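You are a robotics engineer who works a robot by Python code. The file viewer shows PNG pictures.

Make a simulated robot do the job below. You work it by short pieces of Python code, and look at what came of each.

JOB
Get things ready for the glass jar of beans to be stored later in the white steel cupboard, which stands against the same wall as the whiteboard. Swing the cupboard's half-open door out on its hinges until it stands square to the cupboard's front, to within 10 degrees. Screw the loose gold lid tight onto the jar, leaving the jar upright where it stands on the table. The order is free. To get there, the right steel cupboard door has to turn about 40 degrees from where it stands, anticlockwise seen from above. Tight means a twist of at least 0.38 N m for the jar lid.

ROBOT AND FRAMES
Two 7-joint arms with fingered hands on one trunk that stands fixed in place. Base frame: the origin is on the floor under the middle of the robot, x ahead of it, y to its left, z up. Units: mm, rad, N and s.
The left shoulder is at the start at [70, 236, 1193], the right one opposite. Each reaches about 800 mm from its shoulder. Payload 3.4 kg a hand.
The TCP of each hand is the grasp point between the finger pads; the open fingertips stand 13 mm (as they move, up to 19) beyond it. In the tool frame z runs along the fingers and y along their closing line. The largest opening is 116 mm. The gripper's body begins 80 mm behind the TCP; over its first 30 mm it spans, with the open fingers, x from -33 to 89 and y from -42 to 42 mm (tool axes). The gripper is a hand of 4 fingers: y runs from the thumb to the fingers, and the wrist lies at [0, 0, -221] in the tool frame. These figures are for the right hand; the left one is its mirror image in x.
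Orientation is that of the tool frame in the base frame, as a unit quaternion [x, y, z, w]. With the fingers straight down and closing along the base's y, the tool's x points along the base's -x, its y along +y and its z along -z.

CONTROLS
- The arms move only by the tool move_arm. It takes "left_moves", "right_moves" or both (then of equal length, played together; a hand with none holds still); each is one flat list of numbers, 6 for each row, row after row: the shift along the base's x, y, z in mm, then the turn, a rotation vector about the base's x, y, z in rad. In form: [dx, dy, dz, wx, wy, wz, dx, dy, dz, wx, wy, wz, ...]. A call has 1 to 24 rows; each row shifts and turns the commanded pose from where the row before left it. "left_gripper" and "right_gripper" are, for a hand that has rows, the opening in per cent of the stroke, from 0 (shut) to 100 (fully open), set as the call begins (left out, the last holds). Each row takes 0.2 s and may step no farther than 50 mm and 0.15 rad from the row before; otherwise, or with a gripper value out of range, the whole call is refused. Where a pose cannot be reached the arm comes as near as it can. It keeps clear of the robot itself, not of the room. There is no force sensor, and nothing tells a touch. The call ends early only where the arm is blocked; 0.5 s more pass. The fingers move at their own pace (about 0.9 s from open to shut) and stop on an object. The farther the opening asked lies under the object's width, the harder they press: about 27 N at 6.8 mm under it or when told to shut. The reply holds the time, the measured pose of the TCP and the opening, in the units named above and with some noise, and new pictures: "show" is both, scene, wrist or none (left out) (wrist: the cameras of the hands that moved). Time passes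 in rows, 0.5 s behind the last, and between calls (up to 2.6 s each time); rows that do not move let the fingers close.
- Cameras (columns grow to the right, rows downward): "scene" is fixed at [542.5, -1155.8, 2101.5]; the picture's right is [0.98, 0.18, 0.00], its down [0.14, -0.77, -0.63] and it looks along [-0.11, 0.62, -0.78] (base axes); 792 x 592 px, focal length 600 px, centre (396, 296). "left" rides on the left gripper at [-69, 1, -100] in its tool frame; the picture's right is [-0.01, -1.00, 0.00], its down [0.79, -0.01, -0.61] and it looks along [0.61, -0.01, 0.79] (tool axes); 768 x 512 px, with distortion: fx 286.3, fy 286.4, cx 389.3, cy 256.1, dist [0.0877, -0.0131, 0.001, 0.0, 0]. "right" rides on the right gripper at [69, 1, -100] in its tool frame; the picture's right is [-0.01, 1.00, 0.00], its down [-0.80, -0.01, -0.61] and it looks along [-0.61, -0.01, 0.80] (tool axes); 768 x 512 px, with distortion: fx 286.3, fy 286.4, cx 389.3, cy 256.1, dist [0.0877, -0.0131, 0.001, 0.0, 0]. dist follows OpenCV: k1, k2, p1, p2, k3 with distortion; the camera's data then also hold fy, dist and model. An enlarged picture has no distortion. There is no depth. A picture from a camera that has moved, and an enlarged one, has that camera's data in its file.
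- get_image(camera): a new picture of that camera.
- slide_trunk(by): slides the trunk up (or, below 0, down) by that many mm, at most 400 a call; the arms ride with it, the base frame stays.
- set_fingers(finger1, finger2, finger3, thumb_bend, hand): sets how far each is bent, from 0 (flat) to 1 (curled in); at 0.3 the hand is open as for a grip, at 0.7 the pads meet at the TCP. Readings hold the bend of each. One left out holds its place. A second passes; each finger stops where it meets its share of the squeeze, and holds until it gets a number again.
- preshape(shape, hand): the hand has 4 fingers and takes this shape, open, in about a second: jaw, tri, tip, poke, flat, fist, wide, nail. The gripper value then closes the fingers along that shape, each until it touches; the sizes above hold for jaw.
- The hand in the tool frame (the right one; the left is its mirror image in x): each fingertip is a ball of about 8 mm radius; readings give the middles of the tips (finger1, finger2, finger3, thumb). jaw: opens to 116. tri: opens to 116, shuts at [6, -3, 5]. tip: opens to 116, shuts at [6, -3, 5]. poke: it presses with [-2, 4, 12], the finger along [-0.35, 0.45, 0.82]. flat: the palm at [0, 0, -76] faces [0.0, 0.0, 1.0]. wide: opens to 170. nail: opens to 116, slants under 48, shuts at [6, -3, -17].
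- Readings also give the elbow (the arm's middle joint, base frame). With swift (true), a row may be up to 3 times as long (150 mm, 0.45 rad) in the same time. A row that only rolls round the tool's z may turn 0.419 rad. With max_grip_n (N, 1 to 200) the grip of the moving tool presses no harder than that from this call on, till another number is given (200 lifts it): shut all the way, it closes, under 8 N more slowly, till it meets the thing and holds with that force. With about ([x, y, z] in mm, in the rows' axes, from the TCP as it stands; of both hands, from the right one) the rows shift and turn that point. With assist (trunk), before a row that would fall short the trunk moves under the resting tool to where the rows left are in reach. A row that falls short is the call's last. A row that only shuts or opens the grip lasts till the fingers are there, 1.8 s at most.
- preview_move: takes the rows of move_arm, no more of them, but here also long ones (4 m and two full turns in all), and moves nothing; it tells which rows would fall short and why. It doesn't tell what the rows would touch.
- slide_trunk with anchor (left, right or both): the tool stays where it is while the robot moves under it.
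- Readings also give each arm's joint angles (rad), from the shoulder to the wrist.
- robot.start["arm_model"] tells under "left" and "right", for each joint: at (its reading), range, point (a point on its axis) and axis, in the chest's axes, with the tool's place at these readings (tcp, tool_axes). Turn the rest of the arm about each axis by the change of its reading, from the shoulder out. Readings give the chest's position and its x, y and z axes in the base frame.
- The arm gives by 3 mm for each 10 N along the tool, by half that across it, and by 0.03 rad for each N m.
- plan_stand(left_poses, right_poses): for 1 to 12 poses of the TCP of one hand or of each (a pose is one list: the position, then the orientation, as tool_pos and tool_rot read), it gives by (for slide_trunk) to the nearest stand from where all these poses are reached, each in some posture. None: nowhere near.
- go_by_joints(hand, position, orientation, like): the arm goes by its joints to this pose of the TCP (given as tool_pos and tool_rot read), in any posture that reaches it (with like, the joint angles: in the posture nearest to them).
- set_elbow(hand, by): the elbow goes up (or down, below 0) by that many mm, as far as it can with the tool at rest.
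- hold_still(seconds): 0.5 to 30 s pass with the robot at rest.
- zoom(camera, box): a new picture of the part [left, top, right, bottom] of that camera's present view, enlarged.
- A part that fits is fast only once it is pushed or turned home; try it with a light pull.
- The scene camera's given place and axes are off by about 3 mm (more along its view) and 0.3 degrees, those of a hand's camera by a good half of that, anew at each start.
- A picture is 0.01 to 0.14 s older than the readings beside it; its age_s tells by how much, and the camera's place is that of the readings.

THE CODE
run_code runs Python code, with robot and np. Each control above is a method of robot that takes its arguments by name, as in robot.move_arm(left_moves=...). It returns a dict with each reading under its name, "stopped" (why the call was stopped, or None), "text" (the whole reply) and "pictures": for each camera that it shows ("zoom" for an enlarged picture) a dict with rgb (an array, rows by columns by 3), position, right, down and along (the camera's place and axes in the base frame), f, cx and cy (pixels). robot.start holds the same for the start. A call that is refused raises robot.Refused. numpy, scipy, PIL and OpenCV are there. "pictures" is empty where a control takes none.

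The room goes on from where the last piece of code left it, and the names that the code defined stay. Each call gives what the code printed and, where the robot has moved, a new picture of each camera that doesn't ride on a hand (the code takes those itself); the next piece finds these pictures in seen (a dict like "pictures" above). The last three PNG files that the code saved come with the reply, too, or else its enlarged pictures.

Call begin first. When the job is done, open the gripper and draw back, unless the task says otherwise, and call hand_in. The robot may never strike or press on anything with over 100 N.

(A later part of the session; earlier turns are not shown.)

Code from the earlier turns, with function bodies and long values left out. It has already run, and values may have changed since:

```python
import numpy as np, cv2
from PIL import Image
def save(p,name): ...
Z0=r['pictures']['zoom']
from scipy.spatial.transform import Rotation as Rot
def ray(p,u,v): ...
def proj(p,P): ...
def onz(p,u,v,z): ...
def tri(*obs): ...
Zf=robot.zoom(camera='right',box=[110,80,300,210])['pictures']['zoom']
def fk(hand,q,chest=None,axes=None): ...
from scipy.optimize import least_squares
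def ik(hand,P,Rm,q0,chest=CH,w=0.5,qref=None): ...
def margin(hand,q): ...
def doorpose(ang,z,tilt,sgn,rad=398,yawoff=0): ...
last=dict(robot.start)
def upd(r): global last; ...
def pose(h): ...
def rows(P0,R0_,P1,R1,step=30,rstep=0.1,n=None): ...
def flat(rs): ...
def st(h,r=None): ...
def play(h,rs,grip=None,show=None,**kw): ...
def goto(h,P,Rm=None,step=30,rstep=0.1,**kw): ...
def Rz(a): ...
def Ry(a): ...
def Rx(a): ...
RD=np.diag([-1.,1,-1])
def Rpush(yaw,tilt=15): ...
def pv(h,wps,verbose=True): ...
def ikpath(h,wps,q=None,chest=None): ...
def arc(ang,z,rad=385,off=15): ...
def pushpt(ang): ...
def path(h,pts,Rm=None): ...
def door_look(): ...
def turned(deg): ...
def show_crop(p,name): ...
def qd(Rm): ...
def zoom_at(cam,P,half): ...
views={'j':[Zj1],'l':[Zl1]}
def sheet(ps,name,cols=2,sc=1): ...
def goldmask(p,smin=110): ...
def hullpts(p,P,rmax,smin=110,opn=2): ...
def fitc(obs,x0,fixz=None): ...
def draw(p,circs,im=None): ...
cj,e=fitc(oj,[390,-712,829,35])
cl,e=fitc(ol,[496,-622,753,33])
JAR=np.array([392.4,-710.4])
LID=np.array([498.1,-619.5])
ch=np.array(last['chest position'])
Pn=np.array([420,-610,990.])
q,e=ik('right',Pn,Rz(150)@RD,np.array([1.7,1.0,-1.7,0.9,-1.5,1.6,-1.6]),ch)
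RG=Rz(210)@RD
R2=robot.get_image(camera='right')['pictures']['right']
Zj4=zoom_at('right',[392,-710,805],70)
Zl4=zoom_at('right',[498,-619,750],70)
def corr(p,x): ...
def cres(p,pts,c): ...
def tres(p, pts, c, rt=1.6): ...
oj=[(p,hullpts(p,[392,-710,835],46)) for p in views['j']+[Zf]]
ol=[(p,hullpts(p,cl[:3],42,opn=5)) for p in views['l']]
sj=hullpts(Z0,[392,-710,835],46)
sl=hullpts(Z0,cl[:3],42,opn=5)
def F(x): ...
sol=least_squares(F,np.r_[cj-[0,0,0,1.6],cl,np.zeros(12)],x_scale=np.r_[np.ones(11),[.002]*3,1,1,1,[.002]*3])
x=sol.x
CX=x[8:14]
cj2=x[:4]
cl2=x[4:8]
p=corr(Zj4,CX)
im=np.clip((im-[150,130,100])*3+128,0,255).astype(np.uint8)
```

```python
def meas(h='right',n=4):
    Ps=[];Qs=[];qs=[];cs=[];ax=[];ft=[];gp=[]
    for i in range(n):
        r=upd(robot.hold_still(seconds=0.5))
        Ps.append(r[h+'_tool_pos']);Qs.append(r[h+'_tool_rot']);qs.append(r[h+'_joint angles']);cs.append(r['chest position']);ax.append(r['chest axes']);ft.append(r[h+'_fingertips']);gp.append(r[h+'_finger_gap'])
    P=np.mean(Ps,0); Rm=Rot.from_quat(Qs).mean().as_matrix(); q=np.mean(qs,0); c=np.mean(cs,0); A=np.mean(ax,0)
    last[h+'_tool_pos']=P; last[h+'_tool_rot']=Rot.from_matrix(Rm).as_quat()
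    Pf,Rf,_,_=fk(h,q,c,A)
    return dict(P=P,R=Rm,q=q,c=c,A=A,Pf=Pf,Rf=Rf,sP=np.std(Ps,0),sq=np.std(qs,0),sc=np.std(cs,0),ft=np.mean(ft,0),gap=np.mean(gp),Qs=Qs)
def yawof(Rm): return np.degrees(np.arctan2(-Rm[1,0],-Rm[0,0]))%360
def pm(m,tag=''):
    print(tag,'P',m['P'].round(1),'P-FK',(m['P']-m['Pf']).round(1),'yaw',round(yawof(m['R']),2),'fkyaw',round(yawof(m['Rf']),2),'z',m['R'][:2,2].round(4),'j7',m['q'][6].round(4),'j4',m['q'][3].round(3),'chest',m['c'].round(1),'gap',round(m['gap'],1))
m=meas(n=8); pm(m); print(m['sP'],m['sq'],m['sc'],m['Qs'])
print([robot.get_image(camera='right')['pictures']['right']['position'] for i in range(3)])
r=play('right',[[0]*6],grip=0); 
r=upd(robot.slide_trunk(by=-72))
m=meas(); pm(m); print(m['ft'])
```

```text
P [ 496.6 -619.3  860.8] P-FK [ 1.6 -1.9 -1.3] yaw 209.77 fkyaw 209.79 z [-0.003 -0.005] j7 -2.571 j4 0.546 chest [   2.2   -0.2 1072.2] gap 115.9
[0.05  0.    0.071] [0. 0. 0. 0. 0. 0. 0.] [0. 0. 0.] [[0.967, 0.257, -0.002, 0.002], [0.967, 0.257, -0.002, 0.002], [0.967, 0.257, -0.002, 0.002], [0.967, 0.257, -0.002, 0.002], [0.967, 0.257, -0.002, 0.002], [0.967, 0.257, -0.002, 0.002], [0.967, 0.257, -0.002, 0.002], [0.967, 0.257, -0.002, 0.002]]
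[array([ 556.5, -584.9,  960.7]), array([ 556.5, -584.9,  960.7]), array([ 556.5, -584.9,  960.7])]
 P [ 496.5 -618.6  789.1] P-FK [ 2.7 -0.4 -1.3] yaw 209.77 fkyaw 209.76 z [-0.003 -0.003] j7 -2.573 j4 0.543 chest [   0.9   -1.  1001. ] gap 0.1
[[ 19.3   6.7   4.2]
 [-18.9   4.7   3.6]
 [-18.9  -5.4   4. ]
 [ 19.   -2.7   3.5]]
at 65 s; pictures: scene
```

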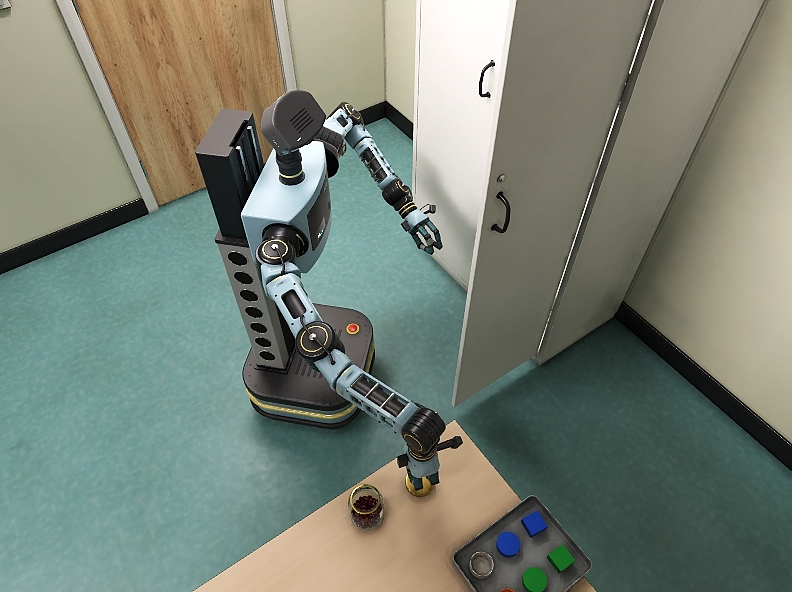

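```python
def now(h='right'):
    r=last; P=np.array(r[h+'_tool_pos'],float); Rm=Rot.from_quat(r[h+'_tool_rot']).as_matrix(); q=np.array(r[h+'_joint angles']); c=np.array(r['chest position'])
    Pf,Rf,_,_=fk(h,q,c,r['chest axes'])
    return dict(P=P,R=Rm,q=q,c=c,Pf=Pf,Rf=Rf,ft=np.array(r[h+'_fingertips']),gap=r[h+'_finger_gap'])
z0=789.1; cmd=z0
play('right',[[0,0,-4,0,0,0]]*2+[[0]*6]); cmd-=8
lag0=None;log=[]
for i in range(12):
    r=play('right',[[0,0,-2,0,0,0],[0]*6]); cmd-=2
    m=now(); log.append((cmd,m['P'][2])); pm(m,f"cmd {cmd:.1f} lag {m['P'][2]-cmd:.1f} ftz {m['ft'][:,2].mean():.1f}")
    if m['P'][2]-cmd>3.5 or r['stopped']: break
save(robot.get_image(camera='right')['pictures']['right'],'r.png')
```

```text
cmd 779.1 lag -1.1 ftz 3.8 P [ 496.4 -618.5  778. ] P-FK [ 2.6 -1.4 -2.6] yaw 209.66 fkyaw 209.9 z [-0.003 -0.003] j7 -2.566 j4 0.559 chest [   0.9   -1.  1001. ] gap 0.1
cmd 777.1 lag 0.1 ftz 3.8 P [ 496.1 -619.3  777.2] P-FK [ 2.3 -1.1 -1.3] yaw 209.66 fkyaw 209.75 z [-0.003 -0.003] j7 -2.571 j4 0.546 chest [   0.9   -1.  1001. ] gap 0.1
cmd 775.1 lag -0.4 ftz 3.8 P [ 496.4 -619.5  774.7] P-FK [ 2.2 -1.4 -1.8] yaw 209.66 fkyaw 209.77 z [-0.003 -0.003] j7 -2.576 j4 0.534 chest [   1.   -1. 1001.] gap 0.1
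cmd 773.1 lag -1.2 ftz 3.8 P [ 496.6 -619.3  771.9] P-FK [ 2.  -1.5 -2.5] yaw 209.66 fkyaw 209.76 z [-0.003 -0.003] j7 -2.574 j4 0.536 chest [   0.9   -1.  1001. ] gap 0.1
cmd 771.1 lag 0.5 ftz 3.8 P [ 496.2 -618.6  771.6] P-FK [ 2.1 -0.3 -1. ] yaw 209.66 fkyaw 209.77 z [-0.003 -0.003] j7 -2.574 j4 0.538 chest [   0.9   -1.  1001. ] gap 0.1
cmd 769.1 lag -1.2 ftz 3.8 P [ 496.9 -619.9  767.9] P-FK [ 2.6 -1.9 -3.5] yaw 209.66 fkyaw 209.77 z [-0.003 -0.003] j7 -2.573 j4 0.539 chest [   0.8   -1.  1001. ] gap 0.1
cmd 767.1 lag 0.5 ftz 3.8 P [ 496.8 -619.7  767.6] P-FK [ 2.8 -1.7 -3.3] yaw 209.66 fkyaw 209.65 z [-0.001 -0.004] j7 -2.571 j4 0.541 chest [   0.4   -0.5 1001.1] gap 0.1
cmd 765.1 lag 2.4 ftz 3.7 P [ 496.8 -619.7  767.5] P-FK [ 1.  -2.5 -3.1] yaw 209.66 fkyaw 209.59 z [ 0.005 -0.005] j7 -2.569 j4 0.545 chest [   2.5    1.  1001.3] gap 0.1
cmd 763.1 lag 4.7 ftz 3.7 P [ 496.6 -619.8  767.8] P-FK [ 1.7 -3.  -2.7] yaw 209.55 fkyaw 209.64 z [ 0.007 -0.004] j7 -2.569 j4 0.546 chest [   0.4    1.1 1001. ] gap 0.1
at 71 s; pictures: scene, r.png
```

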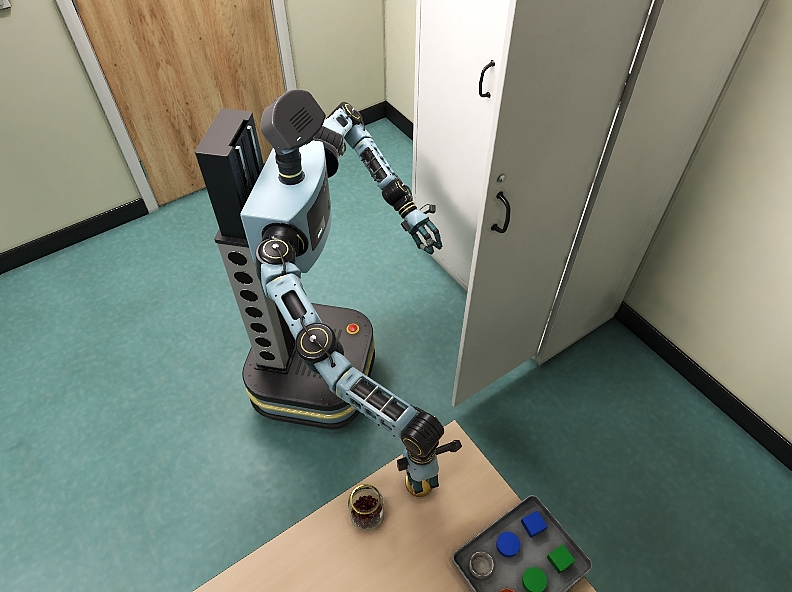

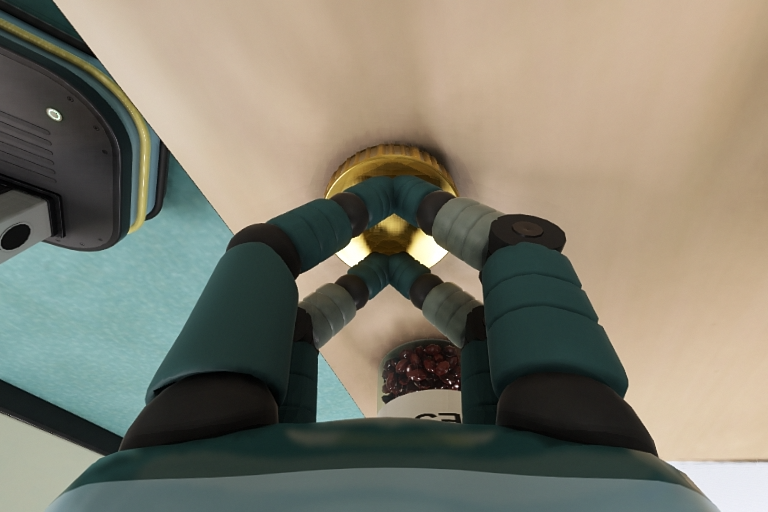

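```python
play('right',[[0,0,6,0,0,0]]*4+[[0]*6]); cmd+=24
pm(now())
for g in (30,40,47,55,65,75):
    play('right',[[0]*6],grip=g); m=now(); print(g,m['gap'],m['ft'].tolist(),last['right_bend'])
    if g==47: save(robot.get_image(camera='right')['pictures']['right'],'r.png')
Zl5=zoom_at('right',[498,-619,752],100)
pts=hullpts(Zl5,[497,-620,755.7],42,opn=5)
for p in (Zl5,corr(Zl5,CX)): print(fitc([(p,pts)],cl,755.7))
pm(now())
Image.fromarray(draw(Zl5,[[497,-620,755.7,32],[497,-620,740,32]])).save('a.png')
```

```text
P [ 496.2 -620.3  786. ] P-FK [ 1.4 -1.3 -1.9] yaw 209.66 fkyaw 209.73 z [-0.001 -0.002] j7 -2.578 j4 0.534 chest [   2.2   -0.8 1000.5] gap 0.1
30 34.7 [[19.6, 25.1, 5.2], [-19.0, 24.6, 3.6], [-19.3, -25.2, 3.6], [18.9, -24.5, 4.7]] [0.58, 0.58, 0.58, 0.58]
40 45.9 [[18.7, 30.0, 4.8], [-18.6, 30.9, 4.2], [-19.1, -31.5, 4.3], [19.0, -31.1, 4.4]] [0.55, 0.54, 0.54, 0.54]
47 53.7 [[19.5, 34.5, 4.0], [-18.9, 34.5, 4.0], [-18.6, -34.7, 4.0], [19.0, -34.7, 2.9]] [0.51, 0.51, 0.51, 0.51]
55 62.5 [[19.0, 39.3, 5.4], [-19.0, 40.8, 3.8], [-19.1, -40.3, 3.9], [18.6, -39.0, 3.6]] [0.48, 0.48, 0.48, 0.48]
65 73.2 [[18.4, 44.9, 4.3], [-18.6, 44.6, 4.2], [-19.3, -45.3, 4.1], [18.6, -45.5, 4.0]] [0.44, 0.44, 0.44, 0.45]
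75 85.6 [[19.1, 51.9, 5.4], [-19.2, 51.4, 4.5], [-18.9, -51.5, 4.0], [19.5, -51.7, 5.2]] [0.4, 0.4, 0.4, 0.4]
(array([ 497.664, -619.27 ,  755.7  ,   31.555]), np.float64(0.08333462068388364))
(array([ 496.353, -620.094,  755.7  ,   31.661]), np.float64(0.0981910566879165))
 P [ 496.3 -620.4  786.1] P-FK [ 1.5 -1.2 -1.8] yaw 209.66 fkyaw 209.72 z [-0.001 -0.002] j7 -2.578 j4 0.534 chest [   2.2   -0.9 1000.5] gap 85.6
at 77 s; pictures: scene, r.png, a.png
```

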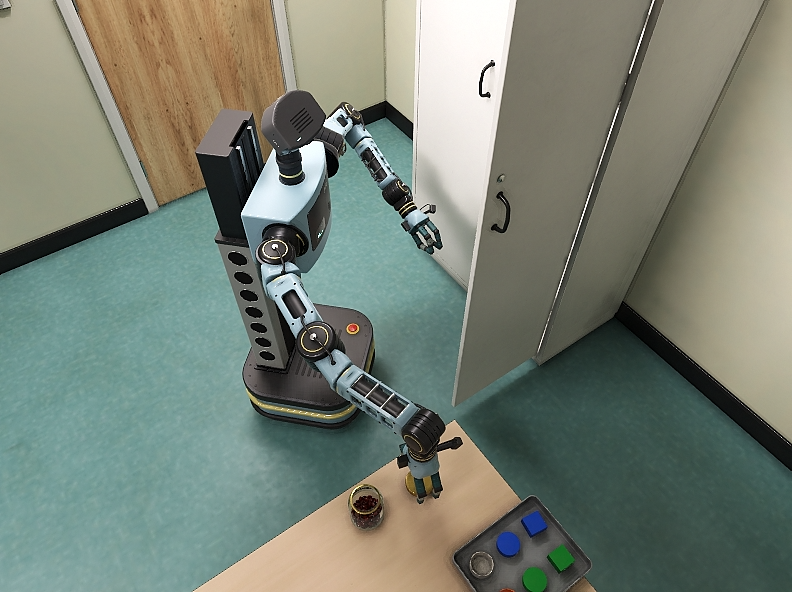

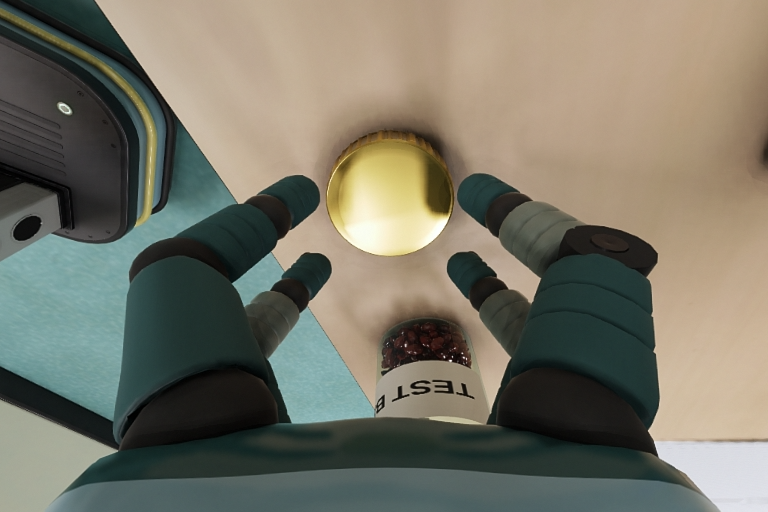

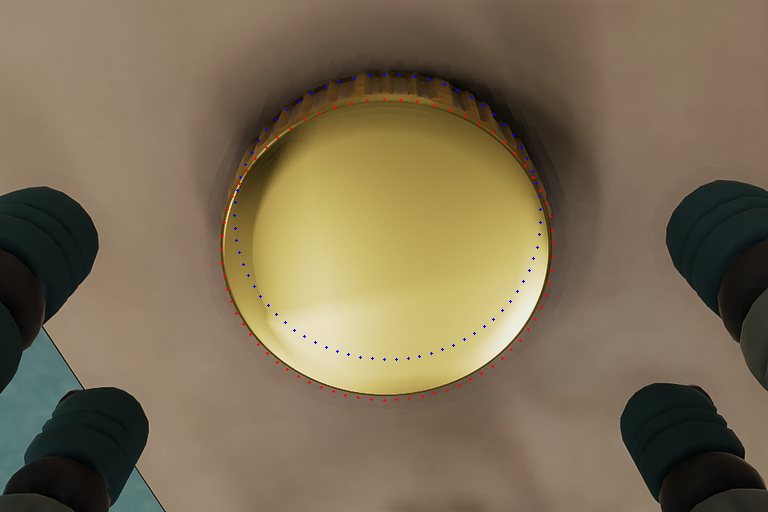

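```python
play('right',[[0]*6],grip=66)
P,_=pose('right')
d=np.array([497.2,-619.6,757.])-P
play('right',[list(np.r_[d/5,0,0,0])]*5+[[0]*6]); m=now(); pm(m)
dz=753.6-m['P'][2]
play('right',[[0,0,dz/2,0,0,0]]*2+[[0]*6]); m=now(); pm(m)
play('right',[[0]*6]*5,grip=0,max_grip_n=10); m=now(); pm(m); print(m['ft'].tolist())
play('right',[[0]*6]*4,grip=0,max_grip_n=200); m=now(); pm(m); print(m['ft'].tolist())
Zl6=zoom_at('right',[498,-619,752],100); save(Zl6,'a.png')
save(robot.zoom(camera='scene',box=[350,440,480,537])['pictures']['zoom'],'b.png')
```

```text
P [ 497.6 -618.6  757.4] P-FK [ 2.5 -1.3 -1.1] yaw 209.66 fkyaw 209.67 z [-0.001 -0.002] j7 -2.569 j4 0.541 chest [   2.2   -0.9 1000.5] gap 75.2
 P [ 497.1 -618.1  752.9] P-FK [ 1.3 -1.3 -2.2] yaw 209.66 fkyaw 209.78 z [-0.001 -0.002] j7 -2.569 j4 0.543 chest [   2.2   -0.9 1000.5] gap 75.2
 P [ 497.1 -618.1  753. ] P-FK [ 1.4 -1.3 -2.3] yaw 209.66 fkyaw 209.66 z [-0.001 -0.002] j7 -2.567 j4 0.543 chest [   2.1   -0.8 1000.5] gap 48.9
[[18.4, 32.4, 4.5], [-19.1, 32.1, 3.6], [-18.0, -31.5, 4.6], [18.4, -32.2, 3.0]]
 P [ 497.2 -618.   752.9] P-FK [ 1.3 -1.7 -2.1] yaw 209.66 fkyaw 209.77 z [-0.001 -0.002] j7 -2.567 j4 0.545 chest [   2.1   -0.8 1000.5] gap 47.7
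[[18.9, 32.7, 3.7], [-18.9, 31.4, 3.5], [-18.8, -31.1, 3.3], [19.7, -29.8, 3.8]]
at 83 s; pictures: scene, a.png, b.png
```

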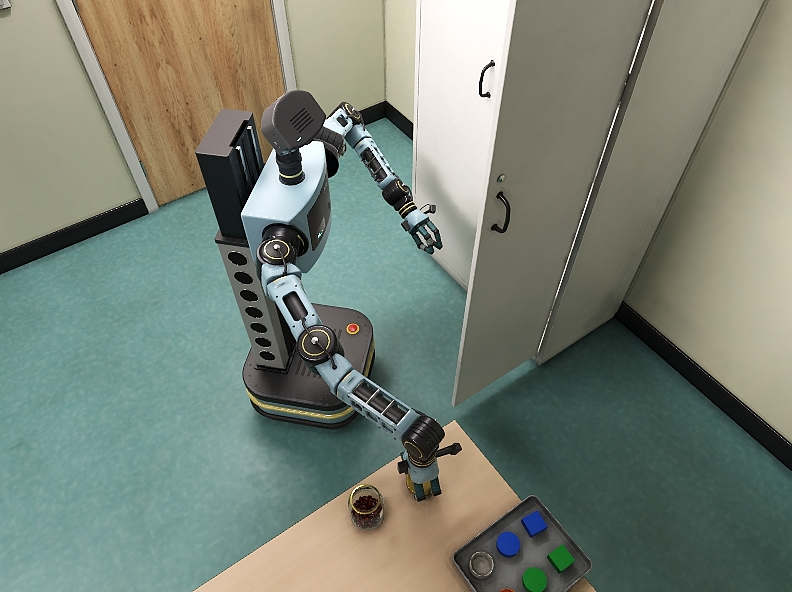

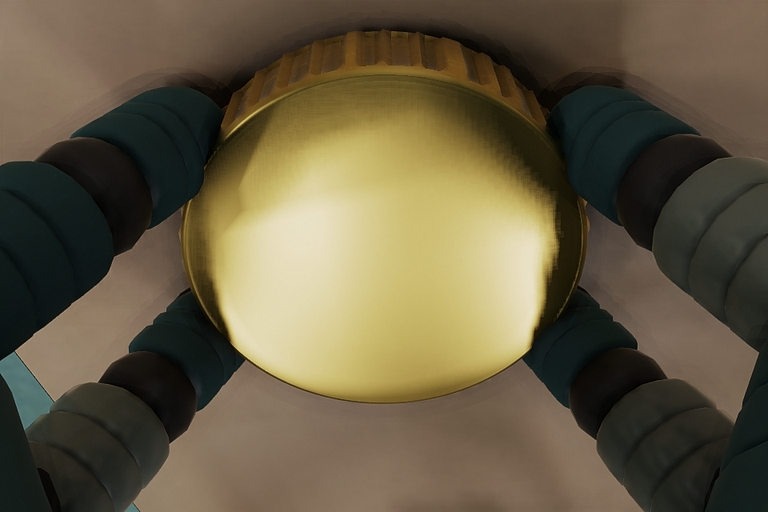

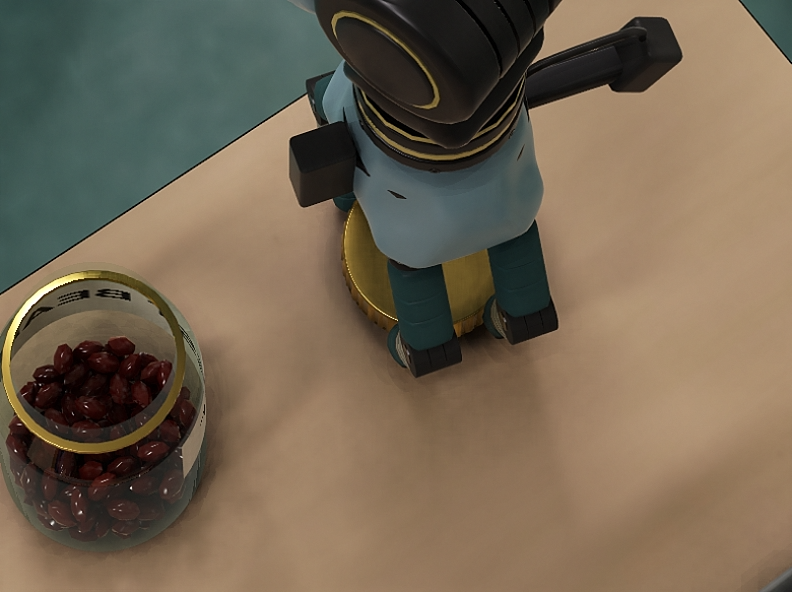

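```python
play('right',[[0,0,6,0,0,0]]*5+[[0]*6]); pm(now())
r=upd(robot.slide_trunk(by=110)); pm(now())
Zl7=zoom_at('right',now()['P'],100)
BOXL=None
def lid_in_tool(p,m):
    # points of the lid's top edge -> circle in the tool frame
    q=dict(p); Rm=m['R']; q['position']=Rm.T@(np.array(p['position'])-m['P'])
    for k in ('right','down','along'): q[k]=Rm.T@np.array(p[k])
    return q
sheet([Zl6,Zl7],'a.png')
print(lid_in_tool(Zl7,now())['position'],Zl6['cx'],Zl6['cy'],Zl7['cx'],Zl7['cy'])
R3=robot.get_image(camera='right')['pictures']['right']; save(R3,'r.png')
```

```text
P [ 495.6 -619.   783.3] P-FK [-0.4 -1.3 -1.7] yaw 209.66 fkyaw 209.74 z [-0.001 -0.002] j7 -2.574 j4 0.536 chest [   2.2   -0.9 1000.5] gap 47.7
 P [ 497.2 -618.2  893. ] P-FK [ 2.   0.2 -2.6] yaw 209.66 fkyaw 209.64 z [-0.001 -0.002] j7 -2.571 j4 0.541 chest [   2.1   -1.  1111.2] gap 47.6
[  69.576    1.002 -100.169] 382.1 296.6 389.4 289.0
at 86 s; pictures: scene, a.png, r.png
```

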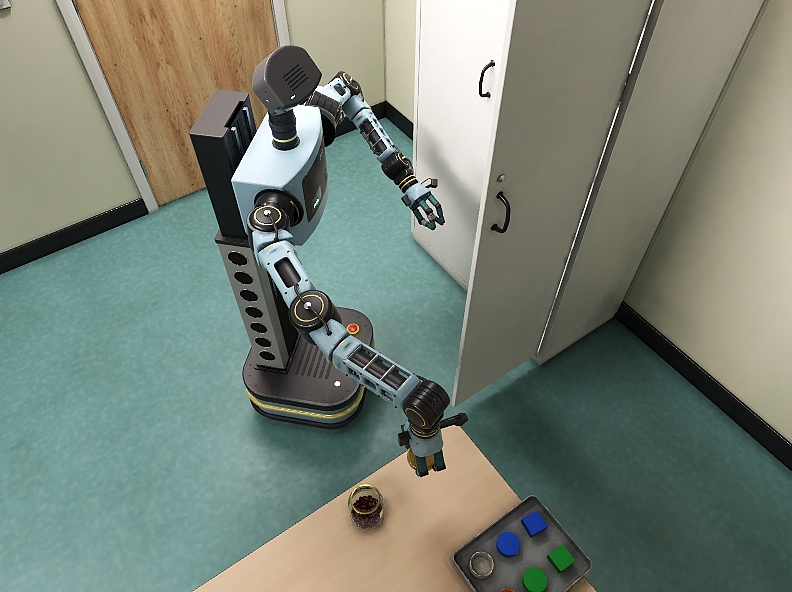

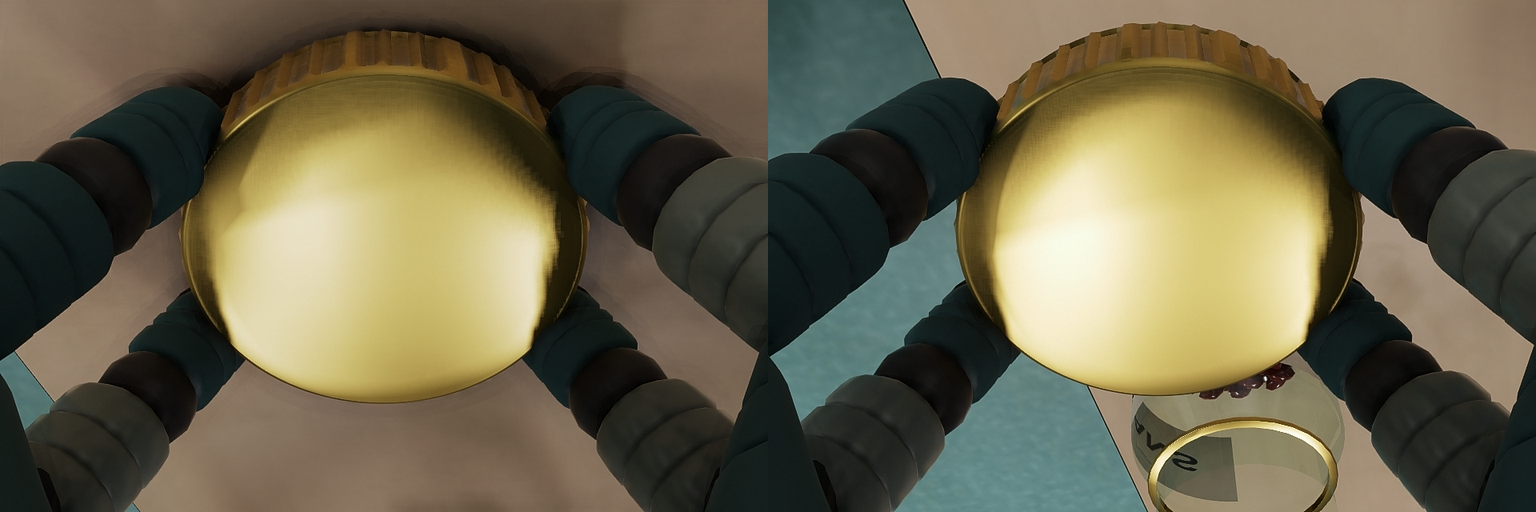

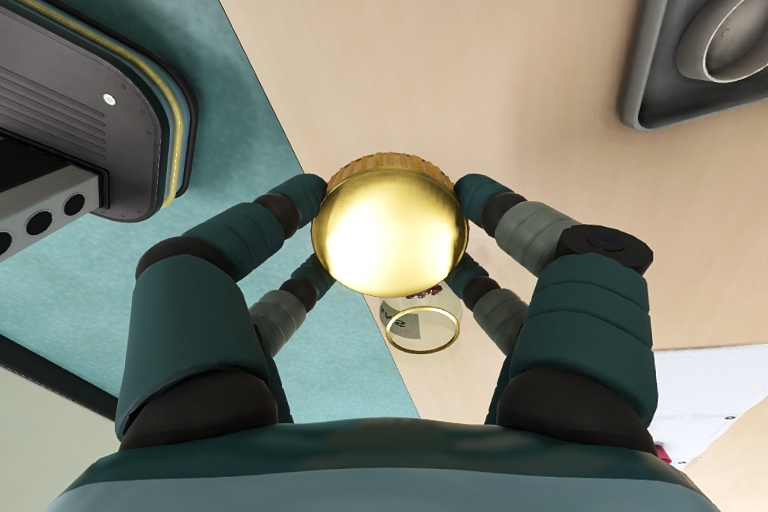

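```python
JAR=np.array([392.5,-710.0])
print(pv('right',[(np.r_[JAR,893],pose('right')[1])]))
goto('right',np.r_[JAR,893],step=12); play('right',[[0]*6]); m=now(); pm(m); print(m['q'])
def hz(box=(270,80,510,240)):
    return robot.zoom(camera='right',box=list(box))['pictures']['zoom']
Za1=hz(); 
Zs1=robot.zoom(camera='scene',box=[310,450,430,540])['pictures']['zoom']; save(Zs1,'b.png')
sheet([Za1,draw(Za1,[[*JAR,836,30.5],[*JAR,853,29.5],[*m['P'][:2],m['P'][2]+2.7,31.6],[*m['P'][:2],m['P'][2]-13,32]])],'a.png')
```

```text
every row is in reach
 P [ 391.8 -709.3  893.7] P-FK [ 1.9 -0.9 -1.6] yaw 209.66 fkyaw 209.69 z [-0.001 -0.002] j7 -2.801 j4 0.564 chest [   1.6   -1.3 1111.2] gap 47.6
[ 1.4    1.26  -1.206  0.564 -1.773  1.632 -2.801]
at 90 s; pictures: scene, b.png, a.png
```

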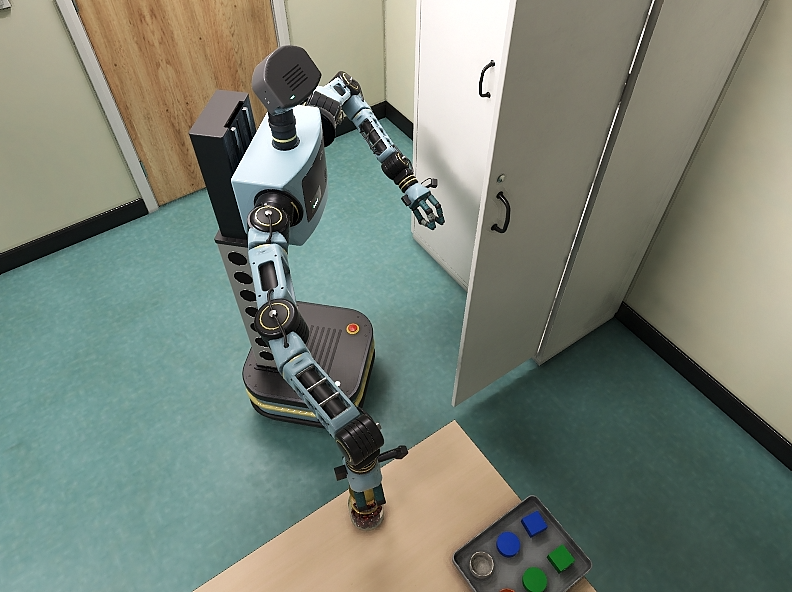

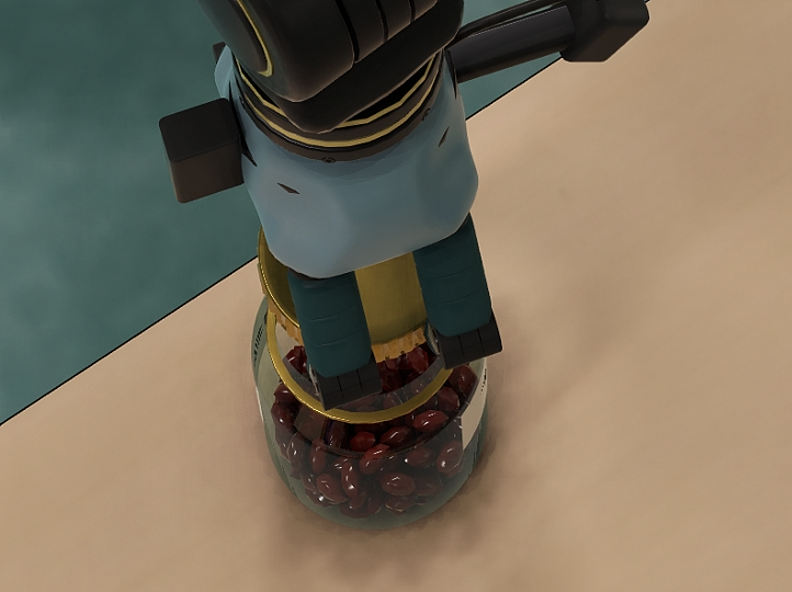

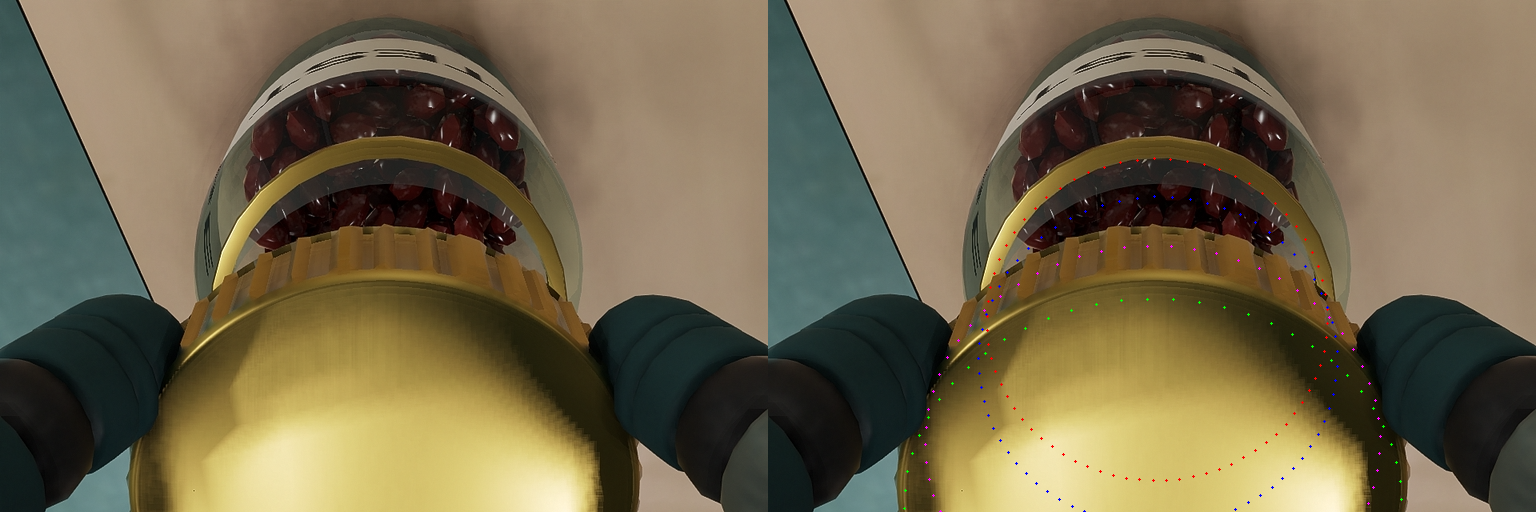

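```python
# lid silhouette (far half) in Zl6, where its top was at 755.7
pts=hullpts(Zl6,[497.2,-618.5,755.7],36,opn=2,smin=90); pts=pts[pts[:,1]>215]
c6,e=fitc([(Zl6,pts)],[497,-619,755.2,31.6],755.2); print('lid',c6,e,len(pts))
p6=np.array(Zl6['position']); off=c6[:3]-p6; print('lid centre from camera',off)
def ringfit(p,zr=836.,vmax=None):
    mk=goldmask(p,90); mk=cv2.morphologyEx(mk,cv2.MORPH_OPEN,np.ones((3,3),np.uint8))
    t=np.linspace(0,2*np.pi,60); c=proj(p,np.c_[JAR[0]+37*np.cos(t),JAR[1]+37*np.sin(t),0*t+zr])
    roi=np.zeros_like(mk); cv2.fillPoly(roi,[c.astype(np.int32)],1); mk*=roi
    if vmax: mk[vmax:]=0
    ys,xs=np.nonzero(mk); h=cv2.convexHull(np.c_[xs,ys].astype(np.int32))[:,0].astype(float)
    h=h[h[:,1]<vmax-3]
    r=least_squares(lambda x:tres(p,h,np.r_[x,zr,30.5]),JAR,loss='soft_l1',f_scale=0.3)
    return r.x,np.abs(r.fun).mean(),len(h)
for zr in (834,836,838): print(zr,ringfit(Za1,zr,250))
print('lid now',np.array(Za1['position'])+off)
```

```text
lid [ 498.157 -618.357  755.2     32.157] 0.0846134178263398 41
lid centre from camera [-60.143 -33.957 -98.6  ]
834 (array([ 393.491, -709.513]), np.float64(0.077120234537236), 30)
836 (array([ 393.825, -709.279]), np.float64(0.06938691540002863), 30)
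838 (array([ 394.163, -709.049]), np.float64(0.08998126635703543), 30)
lid now [ 392.857 -708.457  894.8  ]
at 90 s; pictures: none, as the robot has not moved
```

```python
play('right',[[0.9,-0.8,0,0,0,0],[0]*6])
r=upd(robot.slide_trunk(by=-19)); m=now(); pm(m)
Za2=hz(); save(Za2,'a.png')
print(ringfit(Za2,836,215),'lid now',np.array(Za2['position'])+off)
```

```text
P [ 393.3 -710.7  875.7] P-FK [ 1.3 -0.6 -1.1] yaw 209.66 fkyaw 209.73 z [-0.004 -0.001] j7 -2.819 j4 0.527 chest [   2.6   -1.6 1093.6] gap 47.9
(array([ 391.79 , -709.642]), np.float64(0.02881383965871409), 16) lid now [ 392.057 -709.857  877.8  ]
at 93 s; pictures: scene, a.png
```

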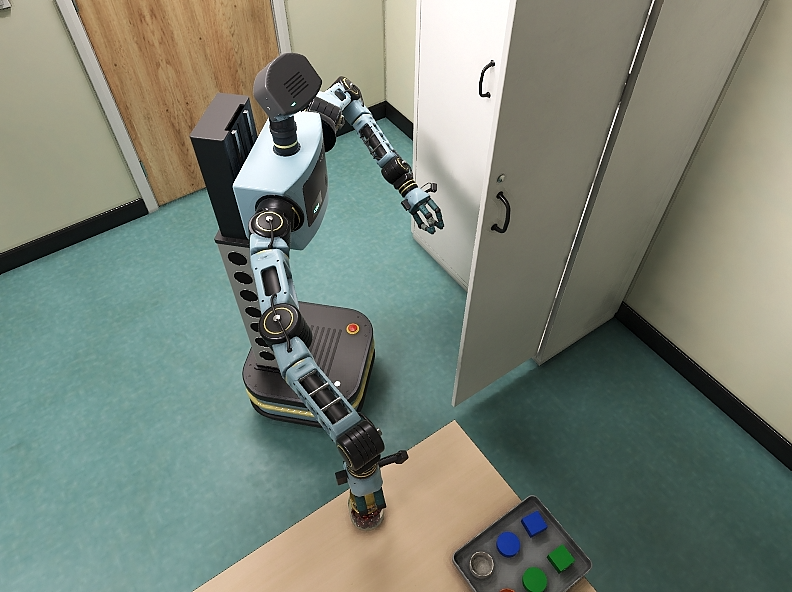

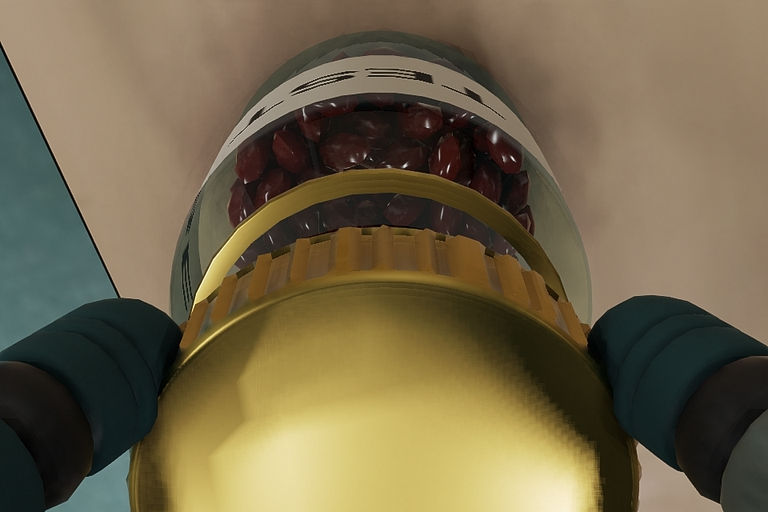

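```python
cmd=875.3
play('right',[[0,0,-3,0,0,0],[0,0,-2,0,0,0],[0]*6]); cmd-=5
for i in range(12):
    r=play('right',[[0,0,-2,0,0,0],[0]*6]); cmd-=2
    m=now(); pm(m,f"cmd {cmd:.1f} lag {m['P'][2]-cmd:.1f} fklag {m['Pf'][2]-1.8-cmd:.1f}")
    if m['P'][2]-cmd>2.5 or r['stopped']: break
Za3=hz(); save(Za3,'a.png')
def sz(): return robot.zoom(camera='scene',box=[316,467,416,542])['pictures']['zoom']
Zs2=sz(); save(Zs2,'b.png')
```

```text
cmd 868.3 lag -0.7 fklag -0.5 P [ 394.3 -710.2  867.6] P-FK [ 0.9 -0.1 -2. ] yaw 209.66 fkyaw 209.66 z [-0.001 -0.002] j7 -2.822 j4 0.513 chest [   2.7   -1.6 1093.6] gap 47.9
cmd 866.3 lag -0.7 fklag -0.9 P [ 393.3 -711.2  865.6] P-FK [ 0.7 -0.5 -1.6] yaw 209.66 fkyaw 209.67 z [-0.001 -0.002] j7 -2.824 j4 0.511 chest [   2.7   -1.6 1093.6] gap 47.6
cmd 864.3 lag 0.2 fklag 0.4 P [ 393.7 -709.9  864.5] P-FK [ 1.3  0.1 -2. ] yaw 209.66 fkyaw 209.67 z [-0.001 -0.002] j7 -2.815 j4 0.529 chest [   2.7   -1.6 1093.6] gap 47.6
cmd 862.3 lag 0.0 fklag -0.2 P [ 392.6 -711.   862.3] P-FK [-0.  -1.3 -1.6] yaw 209.66 fkyaw 209.8 z [-0.001 -0.002] j7 -2.817 j4 0.527 chest [   2.7   -1.6 1093.6] gap 47.6
cmd 860.3 lag -0.4 fklag -0.4 P [ 393.2 -710.1  859.9] P-FK [ 0.4 -0.4 -1.8] yaw 209.66 fkyaw 209.86 z [-0.001 -0.002] j7 -2.819 j4 0.524 chest [   2.6   -1.4 1093.6] gap 47.6
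cmd 858.3 lag 1.2 fklag 1.5 P [ 393.  -709.7  859.5] P-FK [ 0.9 -0.7 -2.1] yaw 209.8 fkyaw 209.86 z [-0.003 -0.005] j7 -2.819 j4 0.524 chest [   2.1   -0.6 1093.3] gap 47.6
cmd 856.3 lag 3.2 fklag 3.3 P [ 392.6 -711.1  859.5] P-FK [ 1.5 -3.9 -1.9] yaw 209.8 fkyaw 209.7 z [-0.005 -0.005] j7 -2.822 j4 0.511 chest [   0.9    1.4 1093.8] gap 47.6
at 102 s; pictures: scene, a.png, b.png
```

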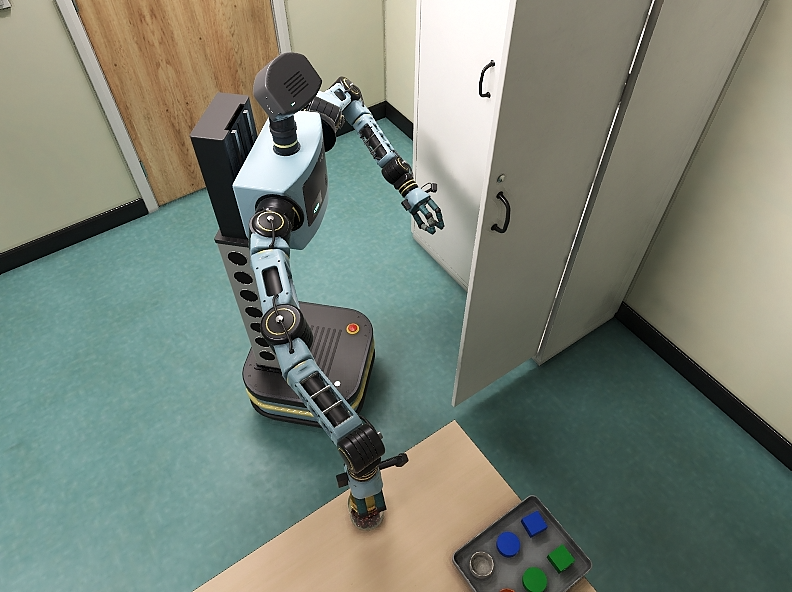

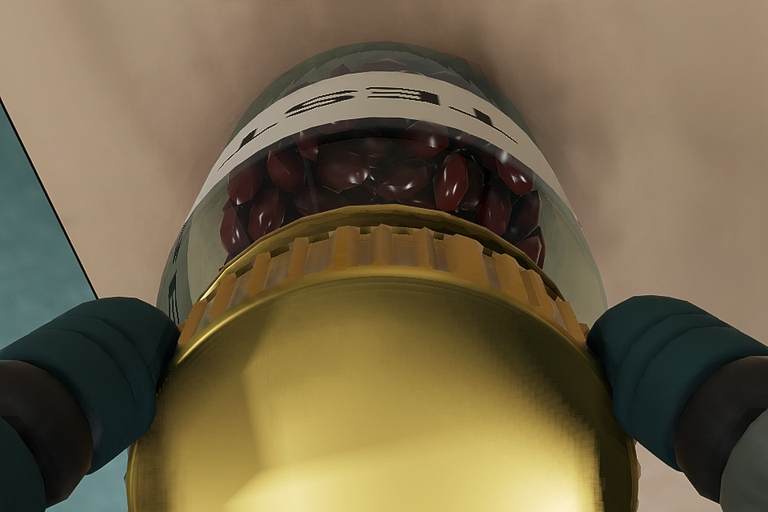

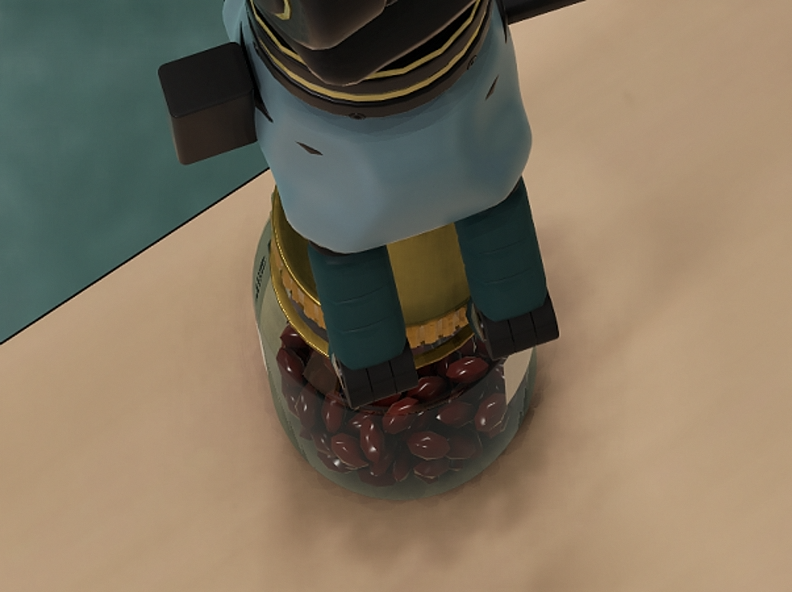

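```python
ycmd=209.72; j70=-2.820; y0=ycmd
LOG=[]
def twist(deg,dz=0,per=5.0,tag=''):
    global ycmd,cmd
    n=max(1,int(np.ceil(abs(deg)/per)),int(np.ceil(abs(dz)/1.5)))
    r=play('right',[[0,0,dz/n,0,0,-np.radians(deg)/n]]*n+[[0]*6])
    ycmd-=deg; cmd+=dz; m=now()
    w=lambda a:(a+180)%360-180
    yl=w(yawof(m['R'])-ycmd); fl=w(yawof(m['Rf'])-ycmd)
    LOG.append((ycmd,cmd,m))
    print(f"{tag} turned {y0-ycmd:.0f} cmdz {cmd:.1f} P {m['P']} lagz {m['P'][2]-cmd:.1f} yawlag {yl:.2f} fk {fl:.2f} j7 {m['q'][6]:.3f} j4 {m['q'][3]:.3f} tilt {m['R'][:2,2]} gap {m['gap']} ftz {m['ft'][:,2].mean():.1f} {r['stopped']}")
    return m
shots=[Zs2]
for i in range(3):
    m=twist(30,-0.4); shots.append(sz())
sheet(shots,'a.png',sc=0.8); Za4=hz(); save(Za4,'b.png')
```

```text
turned 30 cmdz 855.9 P [ 391.5 -709.8  858.6] lagz 2.7 yawlag 0.39 fk 0.45 j7 -2.304 j4 0.524 tilt [0. 0.] gap 47.6 ftz 3.7 None
 turned 60 cmdz 855.5 P [ 391.4 -709.   857.9] lagz 2.4 yawlag 0.37 fk 0.36 j7 -1.773 j4 0.531 tilt [-0.003 -0.003] gap 47.6 ftz 3.7 None
 turned 90 cmdz 855.1 P [ 392.8 -712.2  854. ] lagz -1.1 yawlag 0.12 fk 0.15 j7 -1.253 j4 0.522 tilt [ 0.002 -0.001] gap 47.6 ftz 3.7 None
at 108 s; pictures: scene, a.png, b.png
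```

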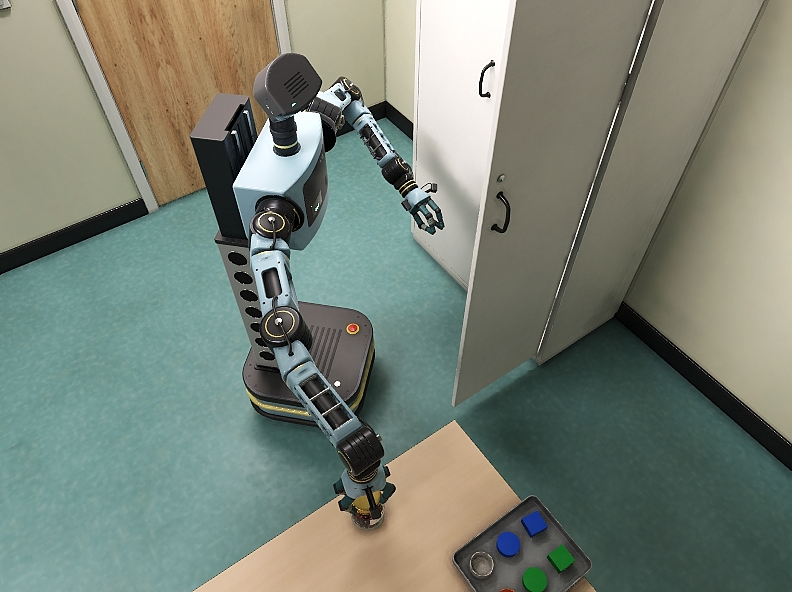

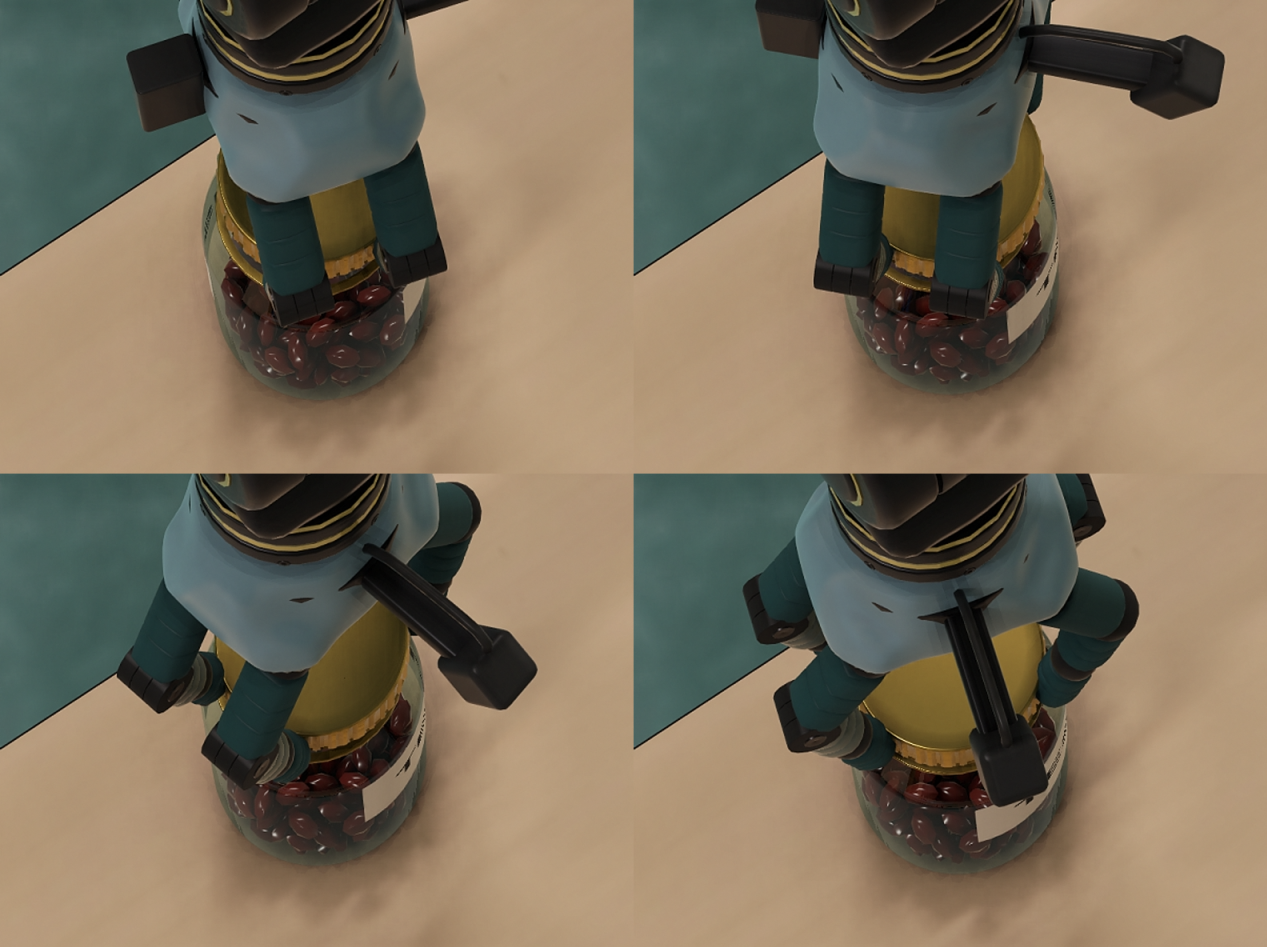

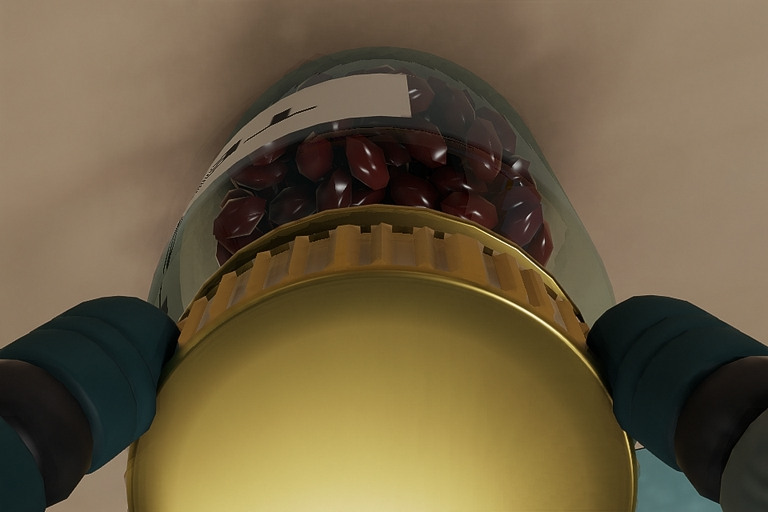

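```python
def oncyl(p,u,v,R=39.5,C=None):
    o,d=ray(p,u,v); C=np.array([394.2,-712.0]) if C is None else C
    a=d[:2]@d[:2]; b=2*d[:2]@(o[:2]-C); c=(o[:2]-C)@(o[:2]-C)-R*R
    t=(-b-np.sqrt(max(b*b-4*a*c,0)))/(2*a); X=o+t*d
    return round(float(np.degrees(np.arctan2(*(X[:2]-C)[::-1]))),1),round(float(X[2]),1)
print('start',oncyl(Zs2,508,410),oncyl(Zs2,505,365))
print([oncyl(shots[1],(1010-633.5)/.8,343/.8),oncyl(shots[2],365/.8,(822-473.5)/.8),oncyl(shots[3],(980-633.5)/.8,(841-473.5)/.8)])
shots=[sz()]
m=twist(0,-4.5); 
for i in range(3):
    m=twist(15,-0.3); shots.append(sz())
sheet(shots,'a.png',sc=0.8); Za4=hz(); save(Za4,'b.png')
```

```text
start (-28.7, 781.9) (-28.8, 818.1)
[(-47.7, 792.6), (-54.0, 793.4), (-64.3, 781.4)]
 turned 90 cmdz 850.6 P [ 393.5 -710.5  851.6] lagz 1.0 yawlag 0.28 fk 0.16 j7 -1.258 j4 0.511 tilt [ 0.003 -0.002] gap 47.6 ftz 3.8 None
 turned 105 cmdz 850.3 P [ 393.2 -710.1  851.4] lagz 1.1 yawlag 0.39 fk 0.34 j7 -0.986 j4 0.539 tilt [ 0.001 -0.008] gap 47.6 ftz 3.8 None
 turned 120 cmdz 850.0 P [ 392.4 -709.2  851.5] lagz 1.5 yawlag 0.20 fk 0.24 j7 -0.723 j4 0.538 tilt [ 0.001 -0.007] gap 47.7 ftz 3.8 None
 turned 135 cmdz 849.7 P [ 392.3 -708.9  851.2] lagz 1.5 yawlag 0.49 fk 0.47 j7 -0.473 j4 0.518 tilt [-0.002 -0.007] gap 47.7 ftz 3.8 None
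at 114 s; pictures: scene, a.png, b.png
```

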